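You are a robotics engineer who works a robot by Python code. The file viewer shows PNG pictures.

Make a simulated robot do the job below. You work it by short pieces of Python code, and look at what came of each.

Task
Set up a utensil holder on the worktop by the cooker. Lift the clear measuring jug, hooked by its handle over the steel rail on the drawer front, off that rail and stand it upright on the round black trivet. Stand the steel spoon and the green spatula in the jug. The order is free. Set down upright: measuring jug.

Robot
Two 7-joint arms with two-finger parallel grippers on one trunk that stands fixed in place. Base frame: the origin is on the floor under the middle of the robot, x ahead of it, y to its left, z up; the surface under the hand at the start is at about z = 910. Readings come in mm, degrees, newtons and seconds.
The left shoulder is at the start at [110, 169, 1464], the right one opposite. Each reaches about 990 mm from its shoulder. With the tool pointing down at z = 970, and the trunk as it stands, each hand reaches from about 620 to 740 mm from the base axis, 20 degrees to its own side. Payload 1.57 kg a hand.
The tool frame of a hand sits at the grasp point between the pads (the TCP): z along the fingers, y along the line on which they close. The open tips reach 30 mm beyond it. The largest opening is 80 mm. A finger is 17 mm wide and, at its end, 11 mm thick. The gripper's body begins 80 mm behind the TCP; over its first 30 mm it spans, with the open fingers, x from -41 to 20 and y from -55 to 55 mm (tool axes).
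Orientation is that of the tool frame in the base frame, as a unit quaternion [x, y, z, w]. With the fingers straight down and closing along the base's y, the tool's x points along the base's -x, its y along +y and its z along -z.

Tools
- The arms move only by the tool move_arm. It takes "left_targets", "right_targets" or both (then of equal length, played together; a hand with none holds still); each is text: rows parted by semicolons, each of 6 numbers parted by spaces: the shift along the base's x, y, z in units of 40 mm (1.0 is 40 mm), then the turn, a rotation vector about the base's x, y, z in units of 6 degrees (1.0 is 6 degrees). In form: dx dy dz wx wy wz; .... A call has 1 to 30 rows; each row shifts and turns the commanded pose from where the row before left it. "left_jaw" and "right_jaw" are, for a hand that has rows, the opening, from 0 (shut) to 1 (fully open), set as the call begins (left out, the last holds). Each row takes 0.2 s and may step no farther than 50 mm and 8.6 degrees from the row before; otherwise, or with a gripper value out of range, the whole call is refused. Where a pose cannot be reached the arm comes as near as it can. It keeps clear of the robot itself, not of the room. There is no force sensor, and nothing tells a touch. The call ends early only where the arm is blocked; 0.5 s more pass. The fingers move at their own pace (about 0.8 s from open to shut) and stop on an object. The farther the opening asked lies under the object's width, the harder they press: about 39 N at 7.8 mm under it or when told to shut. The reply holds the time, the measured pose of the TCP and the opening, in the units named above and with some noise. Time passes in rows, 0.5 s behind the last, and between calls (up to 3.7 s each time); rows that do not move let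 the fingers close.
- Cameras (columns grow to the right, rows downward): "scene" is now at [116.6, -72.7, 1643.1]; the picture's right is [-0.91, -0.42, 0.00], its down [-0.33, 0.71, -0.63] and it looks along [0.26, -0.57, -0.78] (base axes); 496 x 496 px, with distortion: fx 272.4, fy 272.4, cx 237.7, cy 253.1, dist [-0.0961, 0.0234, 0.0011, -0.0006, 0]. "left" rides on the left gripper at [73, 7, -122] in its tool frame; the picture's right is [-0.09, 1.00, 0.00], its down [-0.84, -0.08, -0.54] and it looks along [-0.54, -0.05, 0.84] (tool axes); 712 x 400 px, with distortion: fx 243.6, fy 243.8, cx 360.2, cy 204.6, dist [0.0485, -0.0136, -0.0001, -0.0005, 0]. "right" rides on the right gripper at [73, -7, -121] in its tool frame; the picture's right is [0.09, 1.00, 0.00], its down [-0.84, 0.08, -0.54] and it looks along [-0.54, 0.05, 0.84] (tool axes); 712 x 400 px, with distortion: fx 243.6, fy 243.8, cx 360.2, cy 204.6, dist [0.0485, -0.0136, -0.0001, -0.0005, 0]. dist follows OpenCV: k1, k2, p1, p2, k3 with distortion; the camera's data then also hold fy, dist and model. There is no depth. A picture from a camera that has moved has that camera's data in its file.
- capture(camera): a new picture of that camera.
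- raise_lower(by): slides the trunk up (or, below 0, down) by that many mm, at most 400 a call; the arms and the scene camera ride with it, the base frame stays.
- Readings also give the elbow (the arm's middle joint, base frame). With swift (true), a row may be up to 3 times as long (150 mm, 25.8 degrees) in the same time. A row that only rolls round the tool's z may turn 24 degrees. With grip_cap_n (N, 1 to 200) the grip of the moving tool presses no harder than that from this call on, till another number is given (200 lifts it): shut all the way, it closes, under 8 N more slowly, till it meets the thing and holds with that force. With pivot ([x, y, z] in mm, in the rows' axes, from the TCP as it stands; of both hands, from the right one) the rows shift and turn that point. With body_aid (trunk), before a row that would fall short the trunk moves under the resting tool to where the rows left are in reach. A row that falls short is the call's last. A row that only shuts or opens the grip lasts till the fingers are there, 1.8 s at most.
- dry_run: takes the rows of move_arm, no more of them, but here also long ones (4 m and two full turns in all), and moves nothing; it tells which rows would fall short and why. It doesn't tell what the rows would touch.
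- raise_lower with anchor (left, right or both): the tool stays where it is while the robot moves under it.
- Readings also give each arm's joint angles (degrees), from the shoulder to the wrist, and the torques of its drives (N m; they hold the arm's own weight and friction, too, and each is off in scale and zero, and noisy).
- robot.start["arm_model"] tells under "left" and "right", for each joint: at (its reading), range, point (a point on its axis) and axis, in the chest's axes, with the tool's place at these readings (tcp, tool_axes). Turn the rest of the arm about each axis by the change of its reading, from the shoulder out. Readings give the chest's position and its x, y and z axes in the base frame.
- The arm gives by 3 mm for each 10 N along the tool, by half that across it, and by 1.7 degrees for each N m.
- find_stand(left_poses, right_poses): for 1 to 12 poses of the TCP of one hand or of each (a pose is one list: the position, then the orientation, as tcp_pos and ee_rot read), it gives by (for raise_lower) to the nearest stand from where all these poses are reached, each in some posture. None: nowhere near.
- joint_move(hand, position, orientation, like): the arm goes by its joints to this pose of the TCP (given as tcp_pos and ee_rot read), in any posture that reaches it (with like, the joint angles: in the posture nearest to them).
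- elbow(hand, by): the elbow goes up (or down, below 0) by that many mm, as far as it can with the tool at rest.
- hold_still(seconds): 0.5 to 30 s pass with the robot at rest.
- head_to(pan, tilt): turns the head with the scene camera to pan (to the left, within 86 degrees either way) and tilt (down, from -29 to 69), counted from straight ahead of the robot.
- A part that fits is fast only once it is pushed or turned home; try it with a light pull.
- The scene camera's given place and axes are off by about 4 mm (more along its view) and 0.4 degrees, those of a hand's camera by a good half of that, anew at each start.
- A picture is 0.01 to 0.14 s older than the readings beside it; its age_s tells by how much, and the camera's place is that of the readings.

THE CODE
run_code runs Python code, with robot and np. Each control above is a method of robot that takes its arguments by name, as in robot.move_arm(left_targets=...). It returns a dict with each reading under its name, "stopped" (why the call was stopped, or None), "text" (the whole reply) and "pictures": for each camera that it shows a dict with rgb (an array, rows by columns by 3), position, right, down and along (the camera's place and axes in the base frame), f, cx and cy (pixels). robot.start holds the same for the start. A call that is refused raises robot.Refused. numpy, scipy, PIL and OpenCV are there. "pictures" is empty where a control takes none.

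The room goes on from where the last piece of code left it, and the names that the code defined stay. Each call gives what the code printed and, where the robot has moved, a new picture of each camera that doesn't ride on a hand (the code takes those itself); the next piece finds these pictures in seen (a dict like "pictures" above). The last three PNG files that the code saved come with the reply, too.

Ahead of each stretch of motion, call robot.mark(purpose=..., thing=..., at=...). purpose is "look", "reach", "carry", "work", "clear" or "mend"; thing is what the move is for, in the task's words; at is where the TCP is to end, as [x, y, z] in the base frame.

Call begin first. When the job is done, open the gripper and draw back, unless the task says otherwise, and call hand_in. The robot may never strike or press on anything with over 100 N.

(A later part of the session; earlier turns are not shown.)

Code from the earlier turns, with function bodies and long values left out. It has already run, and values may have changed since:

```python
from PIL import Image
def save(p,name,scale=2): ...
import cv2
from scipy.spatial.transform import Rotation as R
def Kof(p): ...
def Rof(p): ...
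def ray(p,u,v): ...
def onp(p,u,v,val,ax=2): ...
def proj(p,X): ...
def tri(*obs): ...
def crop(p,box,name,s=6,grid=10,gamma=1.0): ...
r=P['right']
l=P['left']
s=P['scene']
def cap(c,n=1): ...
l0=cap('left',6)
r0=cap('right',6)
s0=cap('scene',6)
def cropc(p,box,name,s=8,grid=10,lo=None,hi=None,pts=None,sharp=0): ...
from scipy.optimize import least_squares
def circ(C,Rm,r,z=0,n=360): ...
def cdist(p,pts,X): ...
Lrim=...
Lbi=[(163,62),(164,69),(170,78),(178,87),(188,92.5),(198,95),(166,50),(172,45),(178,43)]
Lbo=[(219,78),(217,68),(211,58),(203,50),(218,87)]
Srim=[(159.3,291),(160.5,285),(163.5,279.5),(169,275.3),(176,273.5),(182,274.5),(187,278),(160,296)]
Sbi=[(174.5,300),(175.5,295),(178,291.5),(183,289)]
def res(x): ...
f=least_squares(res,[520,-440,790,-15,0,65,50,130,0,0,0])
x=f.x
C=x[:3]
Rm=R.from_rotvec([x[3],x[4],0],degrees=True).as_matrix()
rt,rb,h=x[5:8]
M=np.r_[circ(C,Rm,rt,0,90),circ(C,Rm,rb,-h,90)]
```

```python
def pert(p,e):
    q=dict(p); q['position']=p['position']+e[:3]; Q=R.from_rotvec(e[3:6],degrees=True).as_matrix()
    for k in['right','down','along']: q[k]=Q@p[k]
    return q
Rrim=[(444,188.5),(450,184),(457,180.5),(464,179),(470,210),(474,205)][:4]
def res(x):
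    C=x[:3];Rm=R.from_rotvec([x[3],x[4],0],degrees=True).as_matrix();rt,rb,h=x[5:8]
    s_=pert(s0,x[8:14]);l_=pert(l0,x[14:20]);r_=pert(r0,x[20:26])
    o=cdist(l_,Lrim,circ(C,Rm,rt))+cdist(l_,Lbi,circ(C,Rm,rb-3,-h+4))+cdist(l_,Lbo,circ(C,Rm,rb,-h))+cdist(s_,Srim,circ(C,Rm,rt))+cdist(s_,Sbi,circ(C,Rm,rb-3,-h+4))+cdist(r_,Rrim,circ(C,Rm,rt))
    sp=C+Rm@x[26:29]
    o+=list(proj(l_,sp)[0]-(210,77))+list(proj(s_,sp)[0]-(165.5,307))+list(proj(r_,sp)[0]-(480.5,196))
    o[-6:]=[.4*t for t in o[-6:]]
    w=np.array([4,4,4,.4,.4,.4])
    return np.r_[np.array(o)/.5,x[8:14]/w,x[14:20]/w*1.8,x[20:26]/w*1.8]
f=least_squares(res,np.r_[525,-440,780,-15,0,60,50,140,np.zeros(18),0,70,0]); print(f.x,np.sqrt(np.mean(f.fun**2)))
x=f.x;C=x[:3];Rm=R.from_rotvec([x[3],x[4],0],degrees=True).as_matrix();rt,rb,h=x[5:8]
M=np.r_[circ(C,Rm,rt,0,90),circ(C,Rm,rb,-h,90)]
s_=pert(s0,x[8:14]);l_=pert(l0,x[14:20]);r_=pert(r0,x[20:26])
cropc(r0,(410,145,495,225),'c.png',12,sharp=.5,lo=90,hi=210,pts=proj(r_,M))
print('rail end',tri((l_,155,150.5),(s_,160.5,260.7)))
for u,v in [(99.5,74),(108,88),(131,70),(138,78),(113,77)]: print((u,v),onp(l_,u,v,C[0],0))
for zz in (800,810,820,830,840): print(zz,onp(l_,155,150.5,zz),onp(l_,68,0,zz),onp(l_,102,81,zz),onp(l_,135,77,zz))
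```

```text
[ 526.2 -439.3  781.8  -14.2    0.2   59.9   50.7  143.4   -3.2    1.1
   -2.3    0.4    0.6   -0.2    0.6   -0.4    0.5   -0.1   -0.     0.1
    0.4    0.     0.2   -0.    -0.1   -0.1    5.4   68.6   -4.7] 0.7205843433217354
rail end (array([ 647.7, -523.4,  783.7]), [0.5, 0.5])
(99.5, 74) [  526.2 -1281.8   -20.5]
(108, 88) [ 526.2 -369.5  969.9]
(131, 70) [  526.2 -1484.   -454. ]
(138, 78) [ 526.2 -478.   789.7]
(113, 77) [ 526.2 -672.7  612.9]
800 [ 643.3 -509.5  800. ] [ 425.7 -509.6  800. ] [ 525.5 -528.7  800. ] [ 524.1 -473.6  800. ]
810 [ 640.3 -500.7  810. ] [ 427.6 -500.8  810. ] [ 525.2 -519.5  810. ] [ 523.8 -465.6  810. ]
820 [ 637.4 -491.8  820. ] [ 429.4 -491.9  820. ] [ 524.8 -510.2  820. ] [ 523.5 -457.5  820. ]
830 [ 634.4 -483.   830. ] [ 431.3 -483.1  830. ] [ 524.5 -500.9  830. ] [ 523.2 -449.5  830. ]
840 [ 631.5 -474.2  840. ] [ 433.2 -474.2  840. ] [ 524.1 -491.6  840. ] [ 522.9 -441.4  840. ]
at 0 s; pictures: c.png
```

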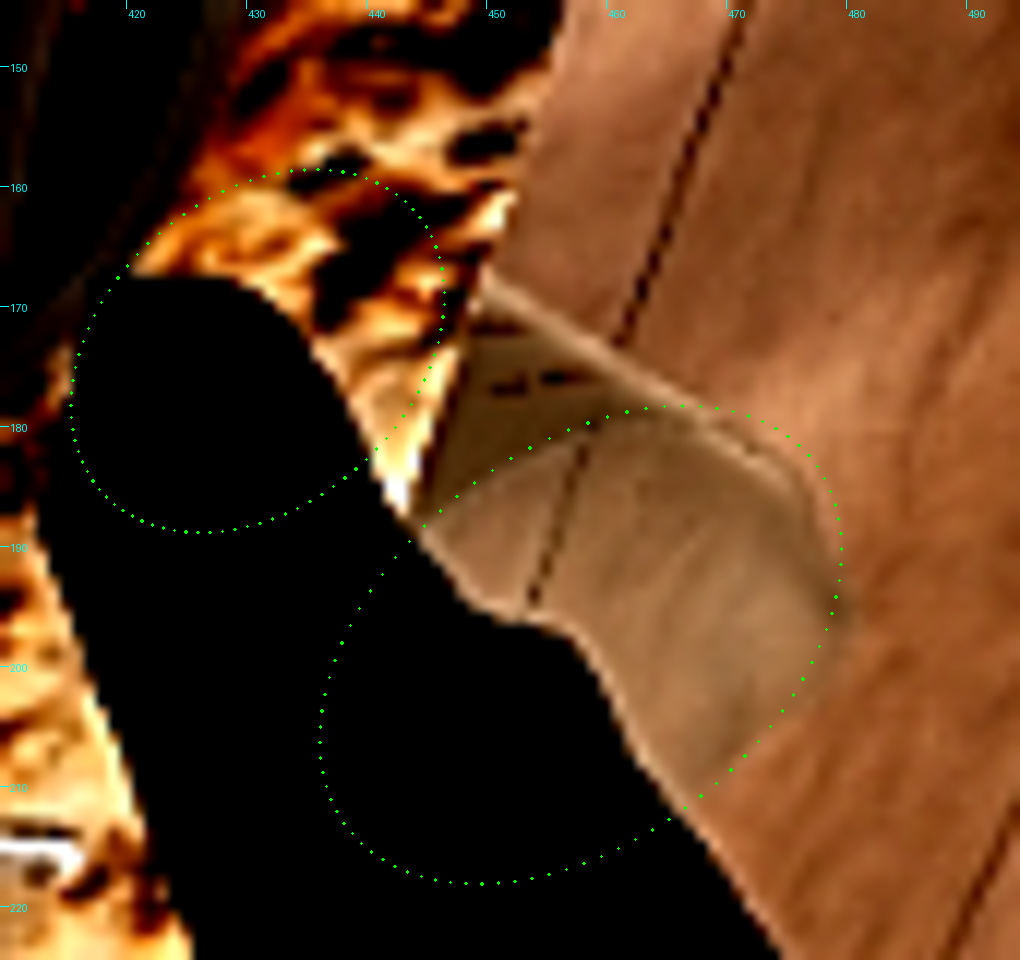

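```python
AM=robot.start['arm_model']; st=robot.start
CH=np.array(st['chest position']); CA=np.array(st['chest axes']).T
def fk(hand,q,dz=0,allpts=False):
    m=AM[hand]; Rr=np.eye(3); t=np.zeros(3); pts=[]
    for i in range(7):
        p=np.array(m['point'][i]); pts.append(Rr@p+t)
        Q=R.from_rotvec(np.array(m['axis'][i])*(q[i]-m['at'][i]),degrees=True).as_matrix()
        t=t+Rr@(p-Q@p); Rr=Rr@Q
    pos=CA@(Rr@np.array(m['tcp'])+t)+CH+[0,0,dz]; Ro=CA@Rr@np.array(m['tool_axes']).T
    if allpts: return pos,Ro,np.array([CA@p+CH+[0,0,dz] for p in pts])
    return pos,Ro
def ik(hand,pos,Ro,q0,dz=0,w=.02):
    rg=np.array(AM[hand]['range']); sc=np.linalg.norm(np.array(AM[hand]['axis']),axis=1)
    def f(q):
        p,Rr=fk(hand,q,dz); return np.r_[p-pos,R.from_matrix(Rr@Ro.T).as_rotvec(degrees=True)*4,w*(q-q0)*sc]
    s=least_squares(f,np.clip(q0,rg[:,0]+.01,rg[:,1]-.01),bounds=(rg[:,0],rg[:,1])); return s.x,np.linalg.norm(s.fun[:3]),np.linalg.norm(s.fun[3:6])/4
print(fk('right',AM['right']['at'],allpts=True))
def Rz(a): return R.from_euler('z',a,degrees=True).as_matrix()
def Rx(a): return R.from_euler('x',a,degrees=True).as_matrix()
def Ry(a): return R.from_euler('y',a,degrees=True).as_matrix()
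D0=np.diag([-1.,1,-1]); DN=Rz(-90)@D0
q0=np.array(AM['right']['at'])
for dz in (0,-100,-200,-300):
  print('dz',dz)
  for n,p,Ro in [('pre',[467,-410,920],Rx(-14)@DN),('g-',[467,-442,770],Rx(-14)@DN),('g+',[585,-442,770],Rx(-14)@DN),('up-',[467,-430,1100],DN),('pl-',[283,-681,1055],DN),('pl+',[401,-681,1055],DN),('spoon',[503,-650,940],DN)]:
    q,e,a=ik('right',np.array(p,float),Ro,q0,dz); print(n,q,round(e,1),round(a,1),fk('right',q,dz,True)[2][3])
```

```text
(array([ 288.8, -713.1, 1199. ]), array([[-1.,  0.,  0.],
       [ 0.,  1., -0.],
       [-0., -0., -1.]]), array([[ 110.2, -170. , 1465.2],
       [ 180. , -223.1, 1314.1],
       [ 251.9, -304.6, 1344.9],
       [ 275.8, -521.7, 1415.6],
       [ 279. , -572.1, 1443.1],
       [ 288.5, -712.9, 1414. ],
       [ 288.6, -713. , 1354. ]]))
dz 0
pre [-21.6  26.6  36.   -9.7   1.1 -12.4  39.9] 0.0 0.0 [ 449.8 -292.1 1307.7]
g- [ -6.7  16.1  22.5  -2.9  24.1 -13.9  44.2] 0.0 0.0 [ 437.8 -315.6 1152.8]
g+ [ 16.8  15.7   2.4   8.3 -10.  -24.6  71.8] 12.1 2.0 [ 436.3 -311.  1102.9]
up- [-16.8  37.   36.   -2.6 -22.7 -30.9  37.3] 29.3 6.8 [ 416.2 -326.6 1403.7]
pl- [ 25.3  29.9  32.2   2.    0.2 -32.6   0.4] 0.0 0.0 [ 282.  -502.5 1339.7]
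pl+ [ 30.   28.6  21.1   4.2   2.8 -34.6  18.6] 0.0 0.0 [ 342.2 -505.7 1320.4]
spoon [ 44.4  22.8   3.2   8.4   2.4 -33.1  40. ] 12.9 2.9 [ 370.7 -491.7 1214.7]
dz -100
pre [-18.5  37.   33.6 -14.6 -48.7 -13.1  79.2] 0.2 0.0 [ 434.  -306.4 1310. ]
g- [-18.2  21.1  34.   -6.9  22.1 -14.4  29.7] 0.0 0.0 [ 444.  -305.7 1149.1]
g+ [ -8.3  20.6  21.1   2.    6.8 -23.2  58.9] 0.0 0.0 [ 478.6 -292.5 1104.6]
up- [-24.1  37.   36.    4.7 -29.5 -39.   30.7] 50.5 7.5 [ 433.6 -286.4 1303.7]
pl- [ 22.6  34.1  32.1   4.9 -12.3 -38.2  -1.5] 0.0 0.0 [ 288. -490. 1285.]
pl+ [ 29.3  32.5  20.5   5.4  -5.5 -39.   17.3] 0.0 0.0 [ 344.1 -498.1 1277. ]
spoon [ 44.2  26.4   3.4   8.3   1.4 -37.4  39.5] 1.7 0.4 [ 379.9 -500.7 1176.8]
dz -200
pre [-28.8  37.   36.   -2.2 -35.9 -29.7  50.5] 48.0 11.4 [ 442.  -259.9 1203.7]
g- [-17.5  31.4  36.   -9.8 -18.  -13.9  47.5] 0.0 0.0 [ 436.2 -317.4 1153.2]
g+ [-19.8  25.2  30.3   0.6   1.8 -25.4  50.7] 0.0 0.0 [ 476.5 -272.1 1083.8]
up- [-34.6  37.   36.    9.1 -44.6 -39.   25.9] 80.2 19.9 [ 449.3 -226.  1203.7]
pl- [ 28.1  37.   25.5   4.7 -22.  -39.    1.3] 39.4 4.7 [ 294.8 -494.2 1229.9]
pl+ [ 62.3  37.   -2.6   2.    2.2 -39.   33.7] 11.8 1.7 [ 292.6 -519.  1259.8]
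spoon [ 44.1  31.1   3.3   6.   -0.4 -39.   39. ] 1.5 0.4 [ 380.4 -498.8 1160.4]
dz -300
pre [-36.1  37.   36.    7.1 -44.1 -39.   32.8] 52.3 10.5 [ 450.7 -217.  1103.7]
g- [-21.1  37.   36.   -7.6 -36.5 -21.2  55.4] 28.7 4.9 [ 426.9 -303.6 1103.7]
g+ [-27.4  29.6  35.3   2.9  -9.  -30.5  45.9] 0.0 0.0 [ 463.2 -253.8 1036.4]
up- [-44.8  37.   36.   14.7 -61.3 -39.   12.8] 78.7 34.8 [ 453.9 -164.6 1103.7]
pl- [ 18.1  37.   26.8   8.8 -35.7 -39.   -4.5] 80.3 20.6 [ 339.3 -460.8 1127. ]
pl+ [ 77.8  37.  -10.6   5.4  13.9 -39.   40.8] 74.2 14.2 [ 249.6 -529.  1154.6]
spoon [ 44.2  36.    3.    3.2  -2.1 -39.   39.1] 12.6 3.7 [ 365.9 -481.4 1144.2]
at 0 s; pictures: none, as the robot has not moved
```

```python
from scipy.interpolate import PchipInterpolator, CubicSpline
def pose(r,hand='right'): return np.array(r[hand+'_tcp_pos'],float),R.from_quat(r[hand+'_ee_rot']).as_matrix()
def fmt(poses,start):
    rows=[];p0,R0=start
    for p,Ro in poses:
        d=(np.array(p)-p0)/40; w=R.from_matrix(Ro@R0.T).as_rotvec(degrees=True)/6
        rows.append(' '.join('%.4f'%v for v in np.r_[d,w])); p0,R0=np.array(p,float),Ro
    return '; '.join(rows)
def path(start,wps,v=35,w=6.5,ease=(1,1),n=None):
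    Ps=np.array([start[0]]+[np.array(a[0],float) for a in wps]); Rs=[start[1]]+[a[1] for a in wps]
    seg=[max(np.linalg.norm(Ps[i+1]-Ps[i])/v,R.from_matrix(Rs[i+1]@Rs[i].T).magnitude()*57.3/w,1e-3) for i in range(len(wps))]
    T=np.r_[0,np.cumsum(seg)]
    from scipy.spatial.transform import Slerp
    fp=PchipInterpolator(T,Ps); fr=Slerp(T,R.from_matrix(np.array(Rs)))
    N=n or int(np.ceil(T[-1]+.9*(ease[0]+ease[1])))
    wt=np.ones(N)
    for i in range(N):
        if ease[0]: wt[i]=min(wt[i],(i+1)/3)
        if ease[1]: wt[i]=min(wt[i],(N-i)/3)
    ts=np.minimum(np.cumsum(wt)/wt.sum()*T[-1],T[-1])
    return [(fp(t),fr(t).as_matrix()) for t in ts]
CMD={'right':(pose(st)[0],D0.copy()),'left':(pose(st,'left')[0],D0.copy())}
CMD['right']=pose(st); CMD['left']=pose(st,'left')
def dry(poses,hand='right',start=None):
    r=robot.dry_run(**{hand+'_targets':fmt(poses,start or CMD[hand])}); print(r['text']); return r
RG=Rx(-14.2)@DN; ax=Rx(-14.2)@np.array([0,0,1.]); C0=np.array([526.2,-439.5,781])
for side in (1,-1):
    G=C0+[side*57,0,0]-ax*8
    wp=[(np.array([430,-560,1150.]),Rz(-80)@D0),(G+ax*150,RG),(G,RG),(G+ax*110,RG),(np.array([G[0]-30,-480,1085]),DN),(np.array([342+side*57,-681,1085]),DN),(np.array([342+side*57,-681,1058]),DN)]
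    dry(wp)
```

```text
right hand would fall short: row 1, 2, 3, 4, 5 (row 1: joint 3, 6 at its end (1 is at the shoulder); short by 72.0 mm and 29.0 degrees; another posture of the arm reaches the last pose; with body_aid the robot looks for a place from which the rows are in reach)
right hand would fall short: row 1, 2, 3, 4, 5, 6, 7 (row 1: joint 3, 6 at its end (1 is at the shoulder); short by 72.0 mm and 29.0 degrees; another posture of the arm reaches the last pose; with body_aid the robot looks for a place from which the rows are in reach)
at 0 s; pictures: scene
```

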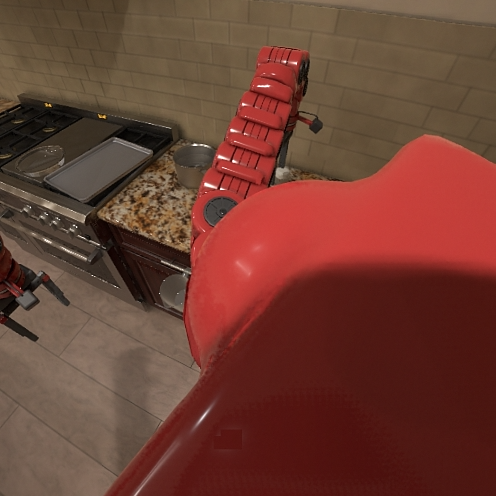

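```python
rng=np.random.default_rng(0)
def ikm(hand,pos,Ro,dz=0,n=6,seeds=()):
    rg=np.array(AM[hand]['range']); best=None
    for k in range(n+len(seeds)):
        s=np.array(seeds[k]) if k<len(seeds) else rng.uniform(rg[:,0]*.7,rg[:,1]*.7)
        q,e,a=ik(hand,np.array(pos,float),Ro,s,dz,w=1e-3)
        if best is None or e+4*a<best[1]+4*best[2]: best=(q,e,a)
        if e+4*a<1: break
    return best
import time; t0=time.time()
for z in (1250,1150,1080,1000,930,850,770,700):
    row=[]
    for rr in (400,450,500,550,600,650,700):
        p=np.array([110+rr*np.cos(-.8),-170+rr*np.sin(-.8),z]); q,e,a=ikm('right',p,DN,0,1,[q0,[0,25,25,0,0,-25,40]]); row.append('%4d'%(e+4*a))
    print(z,*row)
print(time.time()-t0)
```

```text
1250  155   19   30   44   14   56  102
1150  110   50    0    0    0   33   84
1080   45   38    0    0    0   30   82
1000    0    0    0    0    0   39   91
930    0    0    0    0    7   57  108
850    0    0    0    0   40   89  139
770    0    0    0   39   85  132  181
700    0    7   47   89  133  178  223
27.59950590133667
at 0 s; pictures: none, as the robot has not moved
```

```python
RG=Rx(-14.2)@Ry(-3.7)@DN
G=C0+[-57,0,0]-ax*20
PRE=G-RG[:,2]*140
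print(G,PRE)
p1=path(CMD['right'],[([410,-600,1115],Rz(-38)@D0),([465,-465,1010],Rx(-8)@Rz(-72)@D0),(PRE,RG)],v=32,w=6)
print(len(p1)); r_=dry(p1)
r_=dry(p1+[(G,RG),(G+ax*110,RG),([490,-460,1000],Ry(-3.7)@DN),([485,-500,1075],Ry(-3.7)@DN),([420,-590,1080],Ry(-3.7)@DN),([285,-681,1075],Ry(-3.7)@DN),([285,-681,1045],Ry(-3.7)@DN)])
```

```text
[ 469.2 -444.4  761.6] [ 460.2 -410.1  897.1]
18
right hand would fall short: row 7, 8, 9, 10, 11, 12, 13, 14, 15, 16, 17, 18 (row 7: joint 3, 6 at its end (1 is at the shoulder); short by 7.0 mm and 2.0 degrees; another posture of the arm reaches the last pose; with body_aid the robot looks for a place from which the rows are in reach)
right hand would fall short: row 7, 8, 9, 10, 11, 12, 13, 14, 15, 16, 17, 18, 19, 20, 21, 22, 23, 24, 25 (row 7: joint 3, 6 at its end (1 is at the shoulder); short by 7.0 mm and 2.0 degrees; another posture of the arm reaches the last pose; with body_aid the robot looks for a place from which the rows are in reach)
at 0 s; pictures: scene
```

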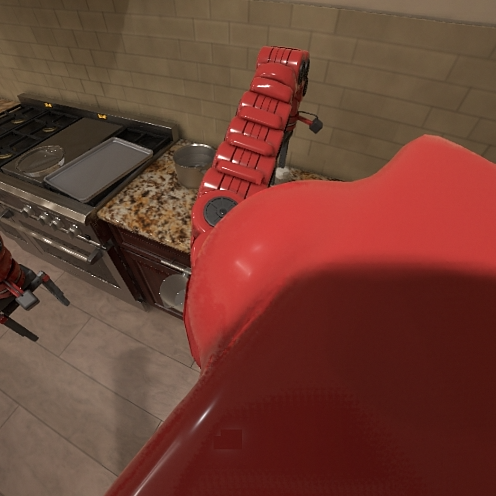

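```python
def track(poses,q,dz=0,hand='right',show=True):
    out=[]
    for i,(p,Ro) in enumerate(poses):
        q,e,a=ik(hand,np.array(p,float),Ro,q,dz,w=.02); out.append((q,e,a))
        if show: print(i+1,np.array(p),q,round(e,1),round(a,1))
    return out
o=track(p1,q0)
print(r_.keys()); print({k:v for k,v in r_.items() if k not in('pictures','text')})
```

```text
1 [ 299.  -709.3 1192.3] [ 36.2  35.3  22.    4.  -12.4 -39.  -82.8] 0.0 0.0
2 [ 314.3 -698.5 1185.2] [ 32.   35.3  23.7   3.8 -12.9 -38.6 -77.9] 0.0 0.0
3 [ 336.1 -681.7 1173.7] [ 26.1  35.1  26.    3.7 -13.3 -38.  -70.5] 0.0 0.0
4 [ 356.4 -663.9 1161.3] [ 20.4  35.   28.2   3.5 -13.4 -37.3 -62.9] 0.0 0.0
5 [ 375.  -645.4 1148.1] [ 14.9  34.7  30.4   3.3 -13.  -36.6 -55.3] 0.0 0.0
6 [ 391.6 -626.1 1134.1] [  9.7  34.4  32.4   3.1 -12.4 -35.9 -47.6] 0.0 0.0
7 [ 406.1 -606.2 1119.5] [  4.6  34.   34.4   2.8 -11.6 -35.1 -40. ] 0.0 0.0
8 [ 419.  -584.8 1104.4] [ -0.1  34.7  36.    1.3 -13.7 -32.8 -31.6] 0.0 0.0
9 [ 432.1 -560.7 1088.4] [ -2.4  36.5  36.   -1.9 -19.  -28.8 -20.3] 0.0 0.0
10 [ 444.4 -535.2 1071.5] [ -4.7  37.   36.   -4.1 -21.5 -25.9  -8.8] 1.1 0.2
11 [ 454.7 -510.  1053.3] [ -7.1  37.   36.   -6.1 -23.3 -23.    2.9] 0.9 0.2
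12 [ 462.  -486.6 1033.6] [ -9.5  36.4  36.   -7.7 -24.  -20.4  13.9] 0.0 0.0
13 [ 465.  -466.6 1012.1] [-11.7  35.1  36.   -8.7 -22.5 -18.3  23.1] 0.0 0.0
14 [ 464.9 -449.9  987.8] [-13.   33.4  36.   -9.8 -18.9 -15.6  28.8] 0.0 0.0
15 [ 464.4 -434.8  960.1] [-14.5  31.1  36.  -10.5 -11.4 -13.   31. ] 0.0 0.0
16 [ 463.  -421.5  929.6] [-14.6  28.4  35.  -11.3  -0.3 -10.3  30.3] 0.0 0.0
17 [ 461.3 -413.7  908.1] [-13.   26.7  33.5 -12.1   9.1  -8.2  27.5] 0.0 0.0
18 [ 460.2 -410.1  897.1] [-11.1  25.9  32.3 -12.8  15.1  -6.9  24.4] 0.0 0.0
dict_keys(['stopped', 'text', 'right hand would fall short', 'pictures'])
{'stopped': None, 'right hand would fall short': 'row 7, 8, 9, 10, 11, 12, 13, 14, 15, 16, 17, 18, 19, 20, 21, 22, 23, 24, 25 (row 7: joint 3, 6 at its end (1 is at the shoulder); short by 7.0 mm and 2.0 degrees; another posture of the arm reaches the last pose; with body_aid the robot looks for a place from which the rows are in reach)'}
at 0 s; pictures: none, as the robot has not moved
```

```python
def dq(poses,hand='right',start=None):
    r=robot.dry_run(**{hand+'_targets':fmt(poses,start or CMD[hand])}); return r['text']
p1=path(CMD['right'],[([440,-610,1110],Rx(-5)@Rz(-38)@D0),([500,-480,1000],Rx(-11)@Rz(-72)@D0),(PRE,RG)],v=32,w=6)
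print(len(p1),dq(p1))
RU=Ry(-3.7)@DN
for xx in (490,510,530):
  print(xx,dq(p1+[(G,RG),(G+ax*110,RG),([xx-10,-440,980],RU),([xx,-500,1075],RU),([xx-60,-600,1080],RU),([285,-681,1075],RU),([285,-681,1045],RU)]))
```

```text
19 right hand would fall short: row 9, 10, 11, 12, 13, 14, 15, 16, 17, 18, 19 (row 9: joint 3, 6 at its end (1 is at the shoulder); short by 20.0 mm and 4.0 degrees; another posture of the arm reaches the last pose; with body_aid the robot looks for a place from which the rows are in reach)
490 right hand would fall short: row 9, 10, 11, 12, 13, 14, 15, 16, 17, 18, 19, 20, 21, 22, 23, 24, 25, 26 (row 9: joint 3, 6 at its end (1 is at the shoulder); short by 20.0 mm and 4.0 degrees; another posture of the arm reaches the last pose; with body_aid the robot looks for a place from which the rows are in reach)
510 right hand would fall short: row 9, 10, 11, 12, 13, 14, 15, 16, 17, 18, 19, 20, 21, 22, 23, 24, 25, 26 (row 9: joint 3, 6 at its end (1 is at the shoulder); short by 20.0 mm and 4.0 degrees; another posture of the arm reaches the last pose; with body_aid the robot looks for a place from which the rows are in reach)
530 right hand would fall short: row 9, 10, 11, 12, 13, 14, 15, 16, 17, 18, 19, 20, 21, 22, 23, 24, 25 (row 9: joint 3, 6 at its end (1 is at the shoulder); short by 20.0 mm and 4.0 degrees; another posture of the arm reaches the last pose; with body_aid the robot looks for a place from which the rows are in reach)
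at 0 s; pictures: scene
```

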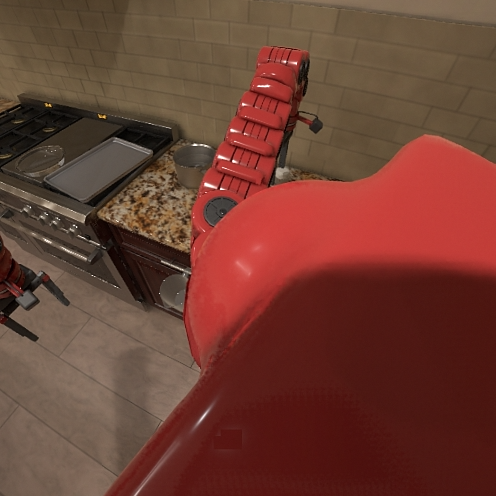

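```python
for j4 in (-8,-4,-2,0,2,4,6,8,12):
    o=[]
    for j3 in (0,20,36):
        q=q0.copy();q[3]=j4;q[2]=j3;pts=fk('right',q,0,True)[2];o.append(np.linalg.norm(pts[5]-pts[1]))
    print(j4,np.array(o))
Gp=C0+[57,0,0]-ax*20; RGp=Rx(-14.2)@Ry(3.7)@DN; PREp=Gp-RGp[:,2]*140
for mid in ([[460,-615,1110],[560,-500,1020]],[[460,-630,1090],[575,-505,1010]]):
  p1=path(CMD['right'],[(mid[0],Rx(-5)@Rz(-38)@D0),(mid[1],Rx(-11)@Rz(-72)@D0),(PREp,RGp)],v=32,w=6)
  print(len(p1),dq(p1))
  print(dq(p1+[(PREp+RGp[:,2]*t,RGp) for t in (35,70,105,140)]))
  print(dq(p1+[(np.array([520,-410,900]),RG),(PRE,RG),(G,RG)]))
```

```text
-8 [456.5 444.5 409.2]
-4 [488.5 476.2 439.2]
-2 [501.4 489.  451.4]
0 [512.2 499.6 461.6]
2 [520.6 508.1 469.6]
4 [526.8 514.2 475.6]
6 [530.6 518.  479.3]
8 [532.1 519.5 480.9]
12 [527.9 515.5 477.6]
20 every row is in reach
right hand would fall short: row 24 (row 24: the arm can't take that pose from this posture; short by 18.0 mm and 0.0 degrees; the last pose is in reach with the trunk moved by -50.0 mm; with body_aid the robot looks for a place from which the rows are in reach)
every row is in reach
20 every row is in reach
right hand would fall short: row 24 (row 24: the arm can't take that pose from this posture; short by 18.0 mm and 0.0 degrees; the last pose is in reach with the trunk moved by -50.0 mm; with body_aid the robot looks for a place from which the rows are in reach)
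right hand would fall short: row 21, 22, 23 (row 21: joint 2, 3, 4 at its end (1 is at the shoulder); short by 28.0 mm and 3.0 degrees; another posture of the arm reaches the last pose; with body_aid the robot looks for a place from which the rows are in reach)
at 0 s; pictures: scene
```

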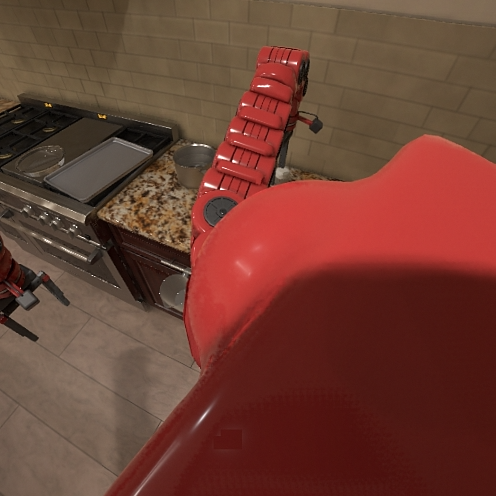

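```python
RJ=Rx(-14.2)
def jugtool(Cm,Rj,phi,depth=20,rt=57.5,taper=3.7):
    Ro=Rj@Rz(phi)@Ry(taper)@DN
    rim=Cm+Rj@Rz(phi)@np.array([rt,0,0]); return rim+Ro[:,2]*depth,Ro
for phi in (20,30,40):
  Gp,RGp=jugtool(C0,RJ,phi); PREp=Gp-RGp[:,2]*140
  p1=path(CMD['right'],[([460,-615,1110],Rx(-5)@Rz(-25)@D0),([560,-495,1020],Rx(-11)@Rz(-48)@D0),(PREp,RGp)],v=32,w=6)
  print(phi,Gp,len(p1),dq(p1))
  p2=[(Gp,RGp),(Gp+ax*110,RGp),jugtool(np.array([525,-450,1000.]),np.eye(3),phi),jugtool(np.array([520,-500,1095.]),np.eye(3),phi),jugtool(np.array([435,-610,1100.]),np.eye(3),phi),jugtool(np.array([337,-682,1095.]),np.eye(3),phi),jugtool(np.array([337,-682,1065.]),np.eye(3),phi)]
  print(dq(p1+p2))
o=track(p1+p2,q0)
```

```text
20 [ 579.  -425.8  756.9] 20 every row is in reach
every row is in reach
30 [ 574.9 -417.1  754.8] 20 every row is in reach
every row is in reach
40 [ 569.3 -409.4  752.8] 20 every row is in reach
every row is in reach
1 [ 300.9 -710.6 1192. ] [ 36.3  35.2  21.9   4.1 -12.1 -39.  -83.3] 0.0 0.0
2 [ 320.  -702.4 1184.3] [ 32.5  35.   23.1   4.  -12.1 -38.5 -79.4] 0.0 0.0
3 [ 347.7 -689.2 1172.3] [ 27.2  34.7  24.8   3.9 -11.9 -37.7 -73.3] 0.0 0.0
4 [ 374.2 -674.9 1159.8] [ 22.1  34.3  26.2   3.8 -11.4 -36.8 -67.1] 0.0 0.0
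5 [ 399.5 -659.6 1146.7] [ 17.4  33.8  27.5   3.7 -10.7 -36.  -60.8] 0.0 0.0
6 [ 423.4 -643.5 1133.3] [ 13.   33.3  28.6   3.5  -9.7 -35.2 -54.3] 0.0 0.0
7 [ 445.9 -626.6 1119.4] [  9.   32.7  29.4   3.4  -8.7 -34.4 -47.7] 0.0 0.0
8 [ 467.1 -608.9 1105.2] [  5.   32.   30.2   3.2  -7.5 -33.6 -40.9] 0.0 0.0
9 [ 489.3 -589.4 1090.6] [  1.   31.3  30.9   3.   -6.1 -32.6 -33.6] 0.0 0.0
10 [ 511.4 -568.2 1075.6] [ -2.8  30.5  31.3   2.8  -4.7 -31.7 -26. ] 0.0 0.0
11 [ 531.5 -545.9 1059.8] [ -6.4  29.6  31.5   2.6  -3.4 -30.8 -18.1] 0.0 0.0
12 [ 547.8 -523.3 1043.1] [ -9.9  28.7  31.6   2.3  -2.  -29.9 -10.5] 0.0 0.0
13 [ 558.3 -501.  1025.2] [-13.6  27.7  32.1   1.9  -0.6 -28.8  -3.2] 0.0 0.0
14 [ 563.4 -479.3 1005.8] [-17.1  26.7  32.6   1.4   0.8 -27.7   1.2] 0.0 0.0
15 [ 567.6 -457.6  984.9] [-20.1  25.6  32.6   0.9   2.4 -26.6   4.8] 0.0 0.0
16 [ 571.2 -435.7  962.3] [-22.6  24.4  32.1   0.5   4.  -25.5   8.9] 0.0 0.0
17 [ 573.9 -413.7  938.4] [-24.7  23.1  31.1   0.2   5.5 -24.6  13.5] 0.0 0.0
18 [ 575.6 -391.6  913.2] [-26.3  21.8  29.7   0.1   6.7 -23.8  18.5] 0.0 0.0
19 [ 576.1 -376.9  895.7] [-27.1  20.9  28.5   0.1   7.3 -23.3  22.2] 0.0 0.0
20 [ 576.2 -369.5  886.8] [-27.4  20.4  27.8   0.2   7.5 -23.1  24.2] 0.0 0.0
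21 [ 569.3 -409.4  752.8] [ 12.   14.7   2.2   8.3 -13.7 -24.8  38.5] 9.8 1.7
22 [ 569.3 -382.4  859.4] [ 17.4  11.9  -5.6  21.1 -29.3 -39.   25.1] 0.0 0.0
23 [ 568.1 -413.9  980. ] [ 61.1  18.1 -30.7  12.2 -38.2 -39.   27.1] 0.0 0.0
24 [ 563.1 -463.9 1075. ] [ 67.9  27.  -28.9   7.5 -11.8 -39.   34.5] 0.0 0.0
25 [ 478.1 -573.9 1080. ] [ 81.7  27.5 -28.2   7.2 -10.6 -38.6  20. ] 0.0 0.0
26 [ 380.1 -645.9 1075. ] [ 95.   27.6 -28.5   6.7 -10.7 -37.8   7.7] 0.0 0.0
27 [ 380.1 -645.9 1045. ] [ 94.2  26.2 -28.2   6.4 -13.9 -36.5   7.1] 0.0 0.0
at 0 s; pictures: scene
```

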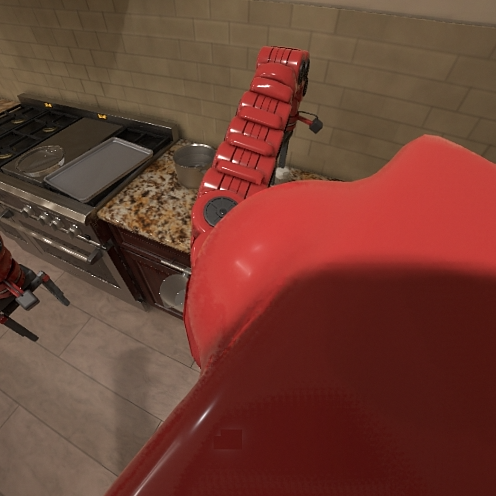

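```python
LAST={}
def show(r,hand='right'):
    print('t',r['time_s'],'stopped',r['stopped'])
    for k in r:
        if k.startswith(hand) or k.startswith('chest p') or k.startswith('trunk'): print(' ',k,r[k])
def go(poses,jaw=None,hand='right',**kw):
    a={hand+'_targets':fmt(poses,CMD[hand])}
    if jaw is not None: a[hand+'_jaw']=jaw
    r=robot.move_arm(**a,**kw); LAST['r']=r
    CMD[hand]=(np.array(poses[-1][0],float),poses[-1][1])
    p,Ro=pose(r,hand); show(r,hand)
    print('  err',p-CMD[hand][0],R.from_matrix(Ro@CMD[hand][1].T).as_rotvec(degrees=True))
    if 'short' in r['text'] or r['stopped']: print(r['text'])
    return r
phi=35
Gp,RGp=jugtool(C0,RJ,phi); PREp=Gp-RGp[:,2]*140
p1=path(CMD['right'],[([460,-615,1110],Rx(-5)@Rz(-25)@D0),([560,-495,1020],Rx(-11)@Rz(-46)@D0),(PREp,RGp)],v=32,w=6)
t=dq(p1); print(t)
if t.startswith('every'):
    robot.mark(purpose='reach',thing='clear measuring jug',at=[float(v) for v in Gp])
    r=go(p1,jaw=.6)
    r1=cap('right',4); l1=cap('left',4); save(r1,'right.png'); save(l1,'left.png')
```

```text
every row is in reach
t 5.4 stopped None
  right_tcp_pos [579.2, -372.5, 891.0]
  right_ee_rot [0.46, 0.876, -0.141, 0.042]
  right_opening 48.0
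  right_joint angles [-25.6, 11.8, 29.9, 13.2, 29.0, -34.3, 45.0]
  right_joint torques [0.04, 8.35, 6.86, 1.62, -0.53, 0.2, -0.09]
  right_elbow [398.9, -259.6, 1138.4]
  right joints allow a turn about the tool's z of [140.0, -210.0]
  trunk travel left (down, up) [-778.0, 112.0]
  chest position [3.7, -1.4, 1379.2]
  err [-0.4  1.3  3.1] [-0.3  0.2 -0. ]
at 5 s; pictures: scene, right.png, left.png
```

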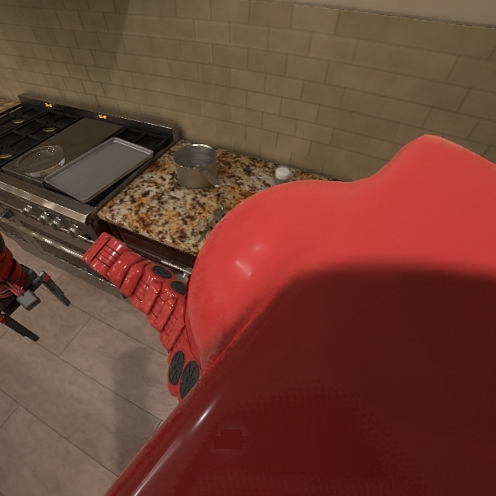

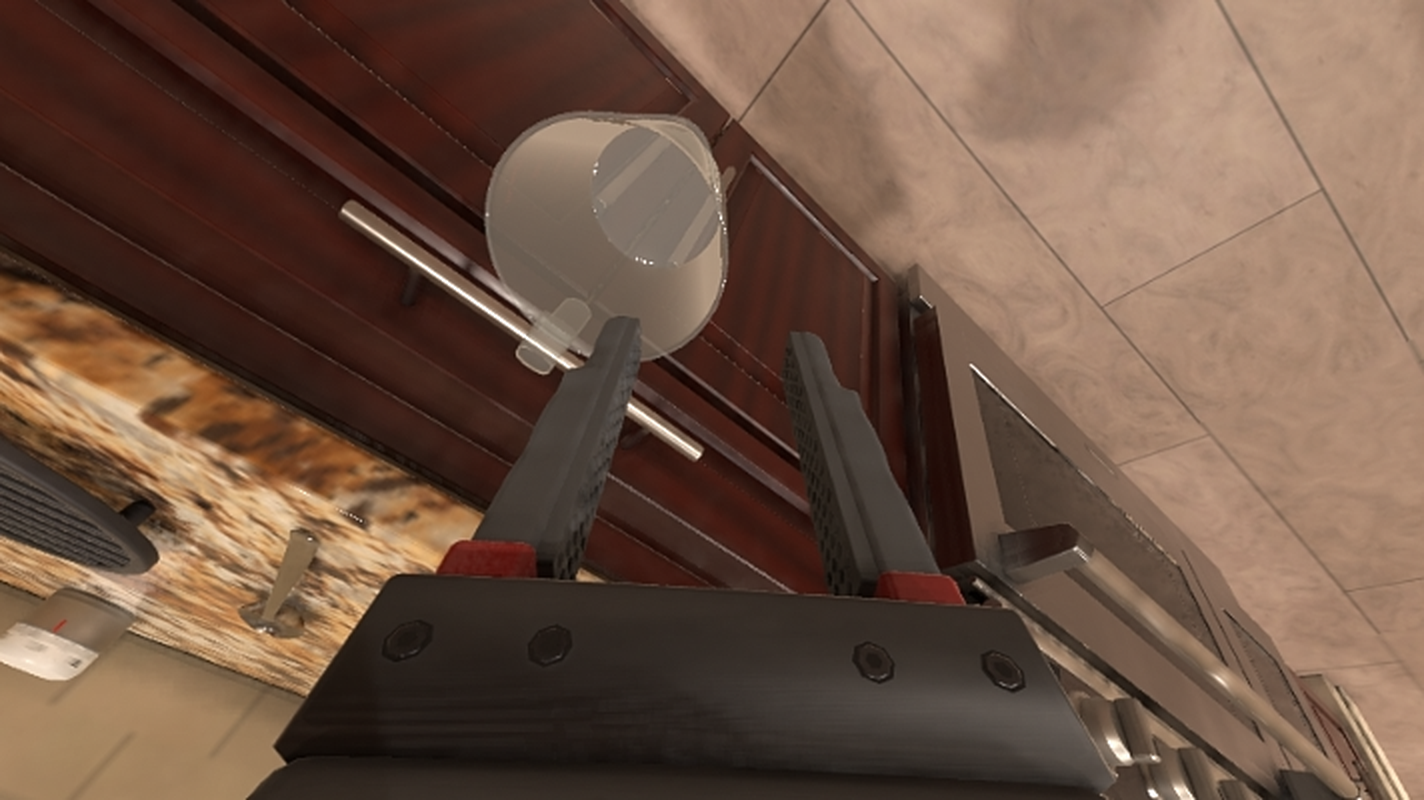

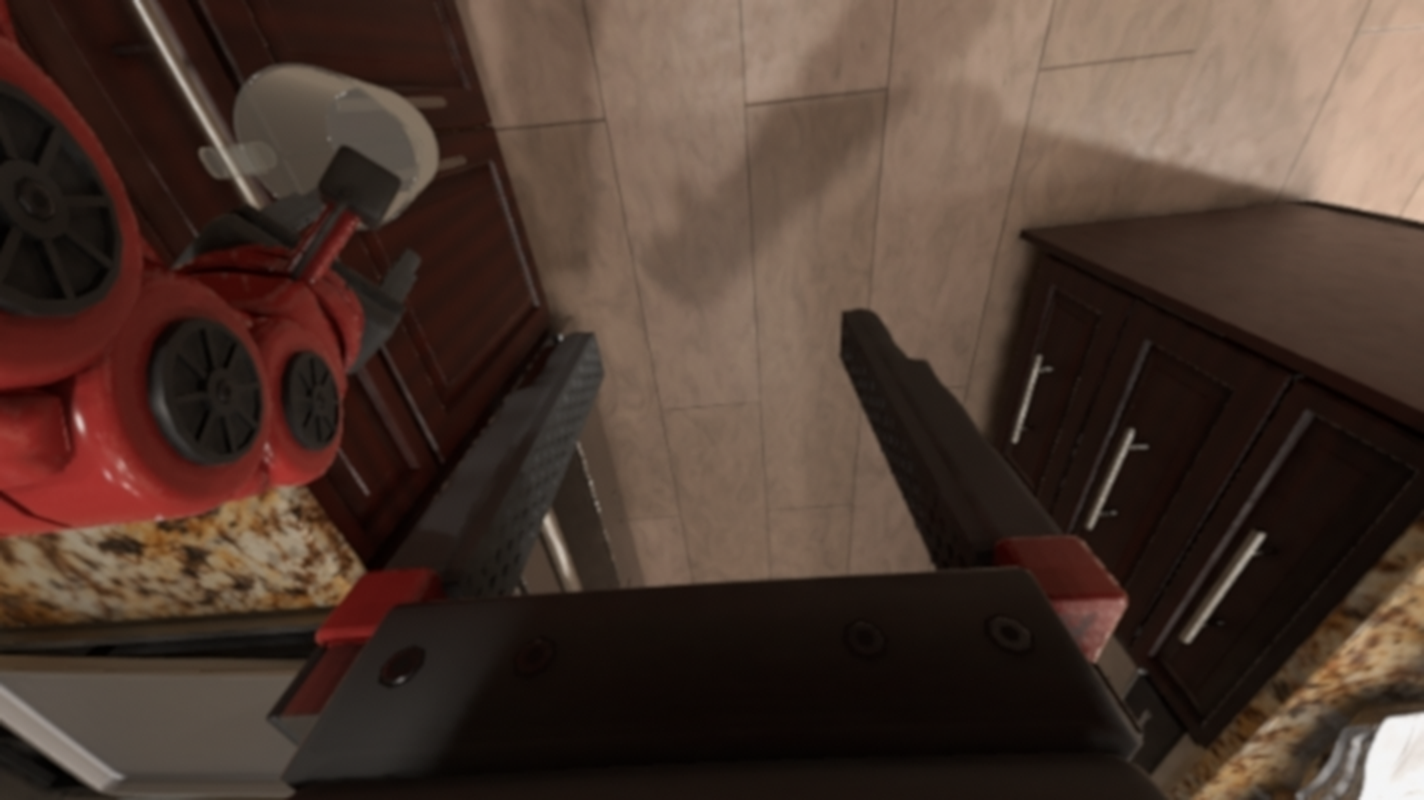

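```python
M=np.r_[circ(C,Rm,rt,0,90),circ(C,Rm,rb,-h,90)]
cropc(r1,(230,45,380,200),'a.png',8,sharp=.5,lo=20,hi=190,pts=proj(r1,M))
cropc(r1,(0,200,190,340),'b.png',7,sharp=.5,lo=10,hi=220)
cropc(r1,(160,85,370,245),'c.png',6,sharp=.5,lo=10,hi=200)
```

```text
at 5 s; pictures: a.png, b.png, c.png
```

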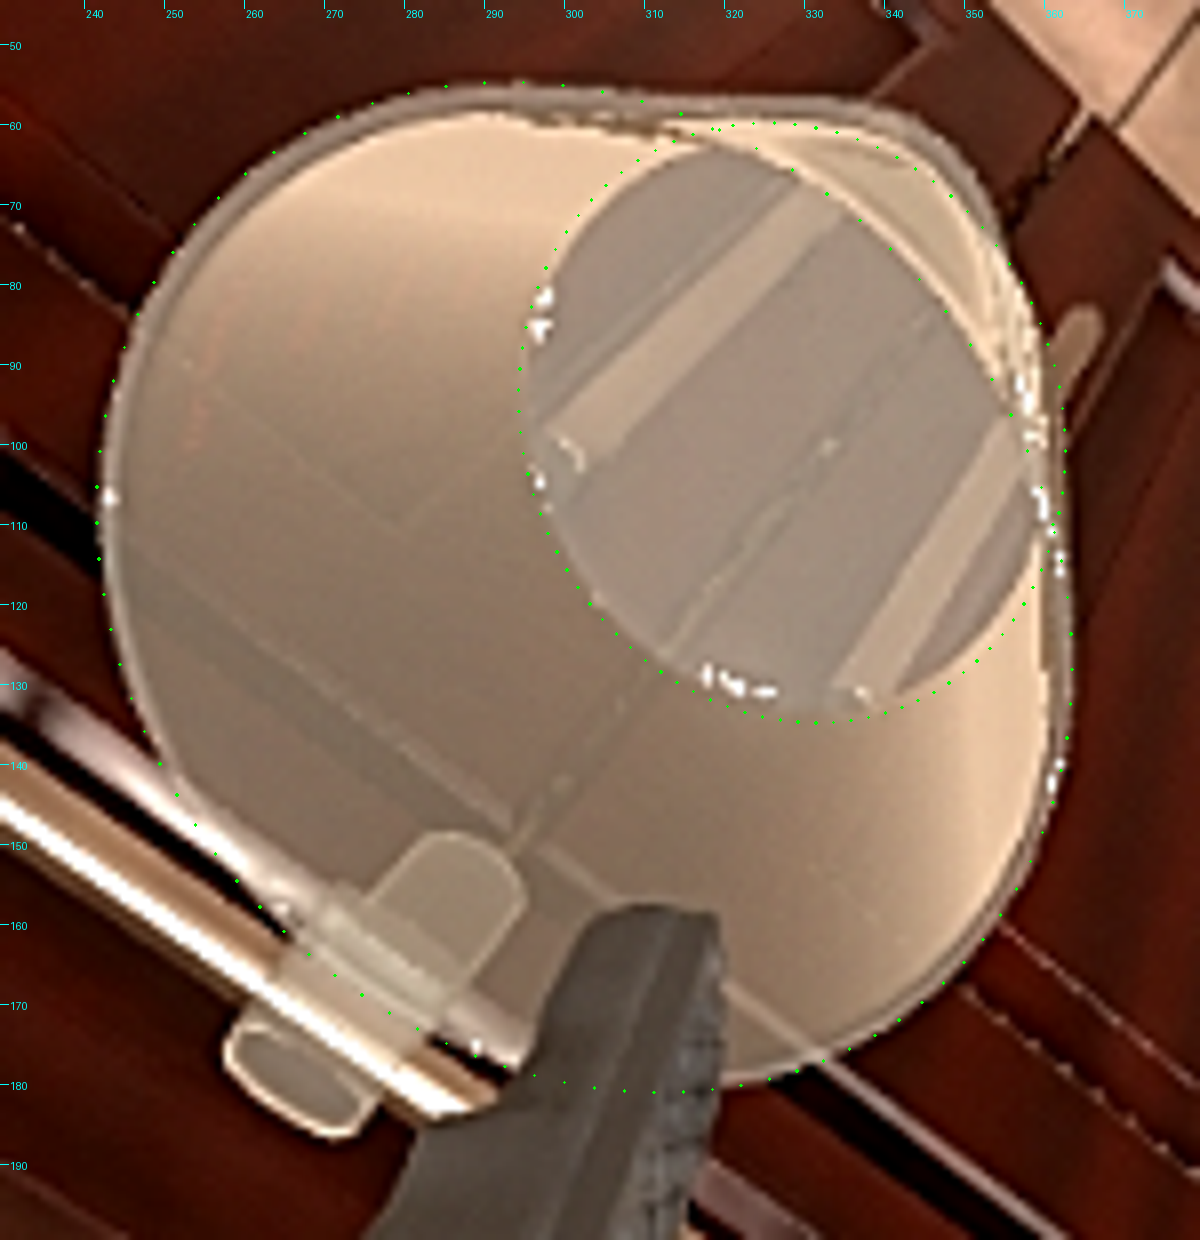

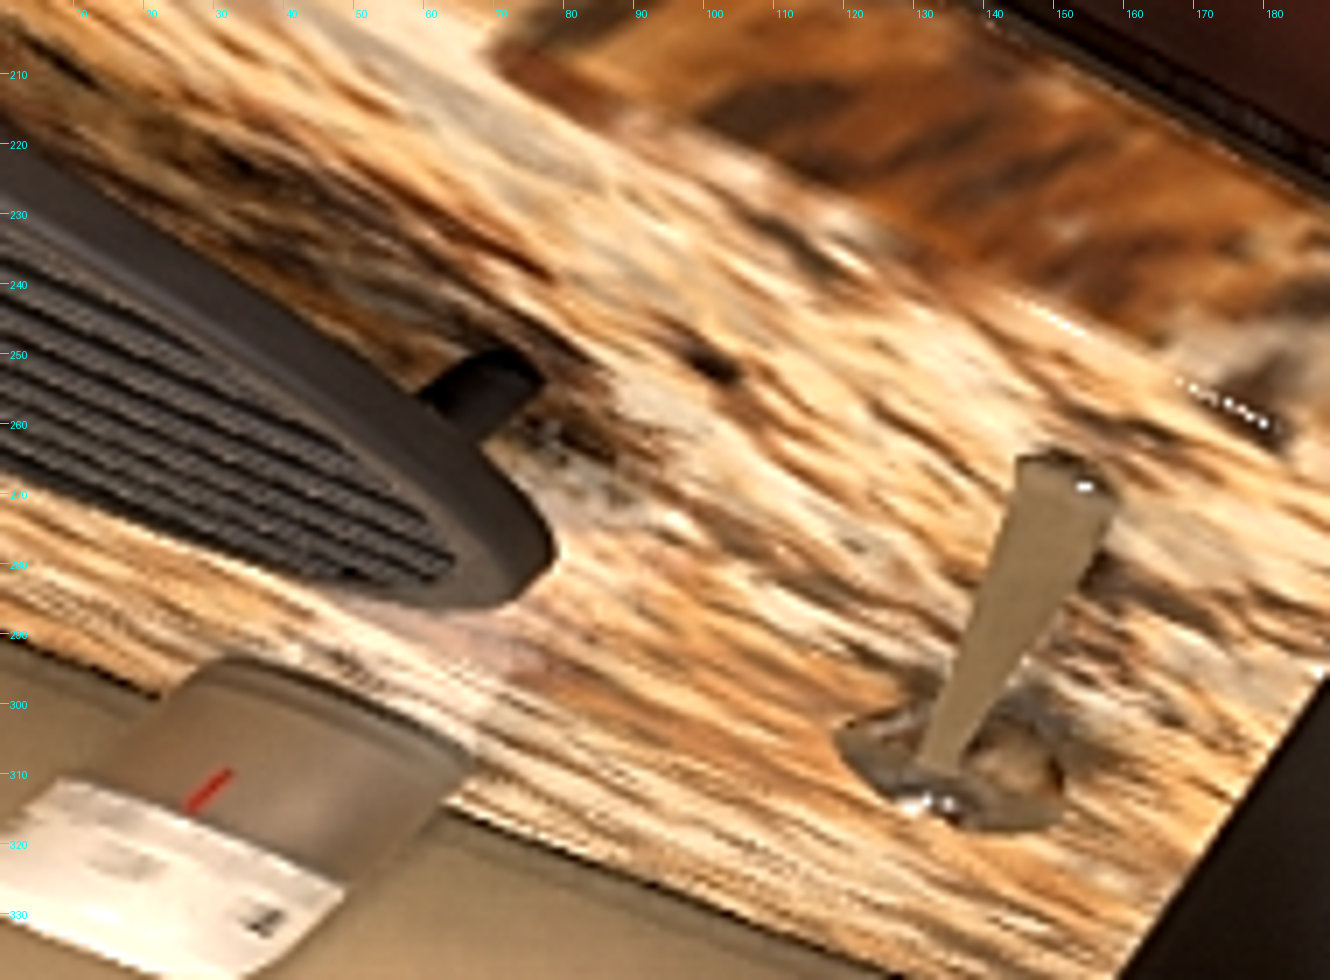

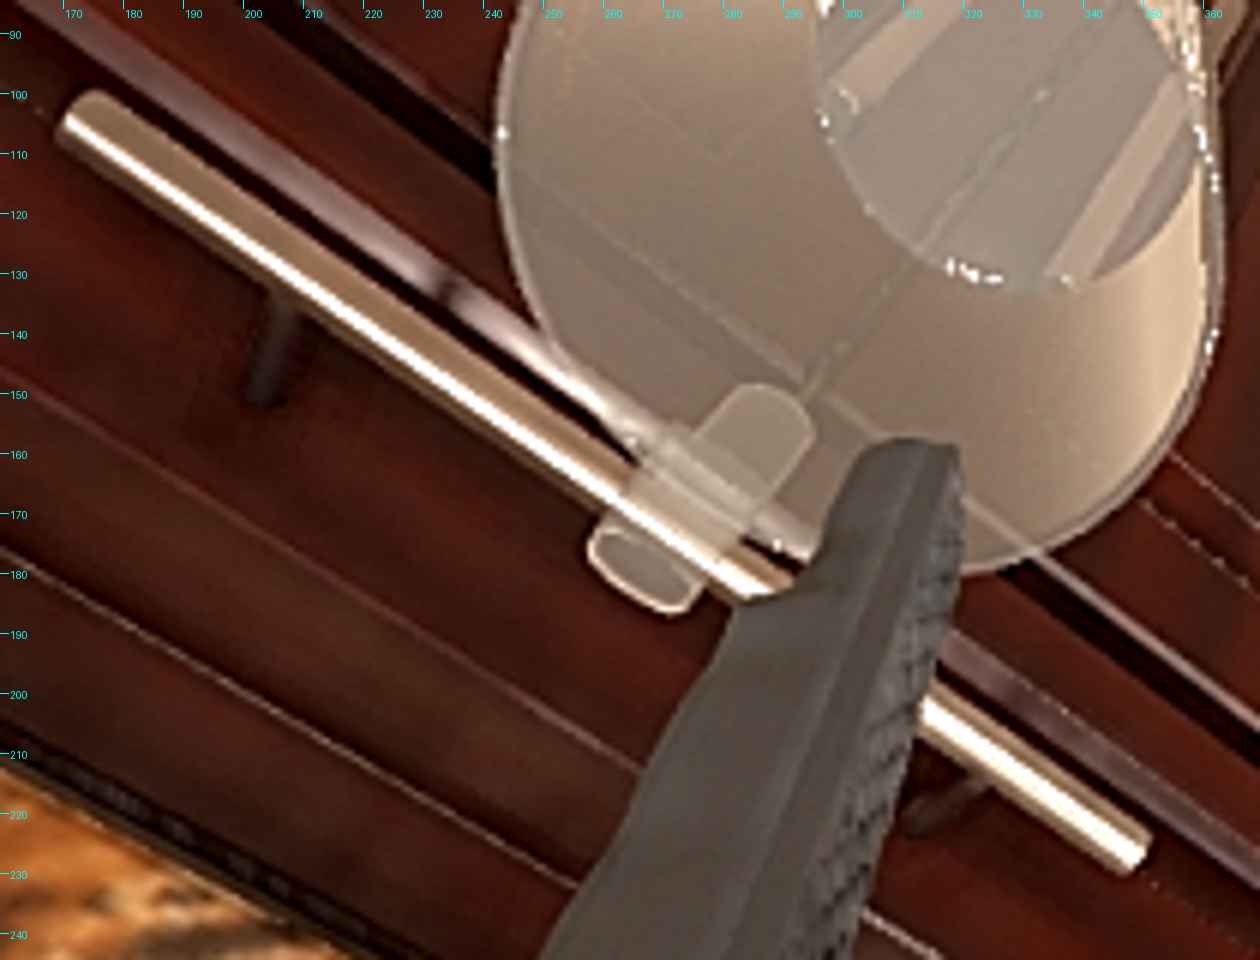

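```python
print('rail +x end',tri((l_,155,150.5),(r1,349.5,226.5),(s_,160.5,260.7)), tri((l_,155,150.5),(r1,349.5,226.5)))
for zz in (775,780,785,790,795): print(zz,onp(r1,349.5,226.5,zz),onp(r1,172,104,zz),onp(l_,155,150.5,zz))
# handle points against planes y
for n,(u,v) in dict(topouter=(264,183),hookend=(289.5,151.5),post1=(203,150),post2=(312,222),topfar=(259,173)).items():
    print(n,[onp(r1,u,v,yy,1) for yy in (-535,-545,-555,-565)])
print('left hookend',[onp(l_,135,74,yy,1) for yy in (-535,-545,-555,-565)])
print('edge low',onp(r1,170,219,-541,1),'edge top',onp(r1,175,258,-541,1))
# trivet
crop(r0,(310,70,445,200),'a.png',8,gamma=.7)
print('trivet foot',onp(r1,73,252,910))
print('spoon end',tri((r1,153,268),(r0,417,215.5)),'tip',tri((r1,136,317),(r0,324,212)))
```

```text
rail +x end (array([ 649. , -525.4,  779.5]), [1.7, 1.8, 0.8]) (array([ 653.7, -538.3,  766.6]), [0.8, 0.8])
775 [ 649.8 -528.   775. ] [ 404.9 -531.   775. ] [ 650.7 -531.6  775. ]
780 [ 647.3 -522.5  780. ] [ 407.9 -525.4  780. ] [ 649.2 -527.2  780. ]
785 [ 644.8 -516.9  785. ] [ 411.  -519.8  785. ] [ 647.7 -522.8  785. ]
790 [ 642.2 -511.3  790. ] [ 414.1 -514.1  790. ] [ 646.3 -518.4  790. ]
795 [ 639.7 -505.7  795. ] [ 417.2 -508.5  795. ] [ 644.8 -514.   795. ]
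topouter [array([ 526.1, -535. ,  791. ]), array([ 525.6, -545. ,  783. ]), array([ 525. , -555. ,  774.9]), array([ 524.5, -565. ,  766.8])]
hookend [array([ 525.5, -535. ,  717.8]), array([ 524.9, -545. ,  706.8]), array([ 524.4, -555. ,  695.8]), array([ 523.8, -565. ,  684.8])]
post1 [array([ 457.2, -535. ,  800.4]), array([ 453.9, -545. ,  792.7]), array([ 450.6, -555. ,  785. ]), array([ 447.3, -565. ,  777.3])]
post2 [array([ 600.7, -535. ,  799.7]), array([ 603.2, -545. ,  792. ]), array([ 605.6, -555. ,  784.2]), array([ 608.1, -565. ,  776.5])]
topfar [array([ 514.4, -535. ,  782.5]), array([ 513.4, -545. ,  774.1]), array([ 512.4, -555. ,  765.7]), array([ 511.4, -565. ,  757.3])]
left hookend [array([ 521.9, -535. ,  720.1]), array([ 522.2, -545. ,  707.6]), array([ 522.4, -555. ,  695.1]), array([ 522.7, -565. ,  682.5])]
edge low [ 484.6 -541.   880.9] edge top [ 509.9 -541.   908.2]
trivet foot [ 424.7 -646.7  910. ]
spoon end (array([ 497.1, -577.7,  911.3]), [0.9, 0.9]) tip (array([ 498.7, -765.5,  921.1]), [0.8, 0.8])
at 5 s; pictures: a.png
```

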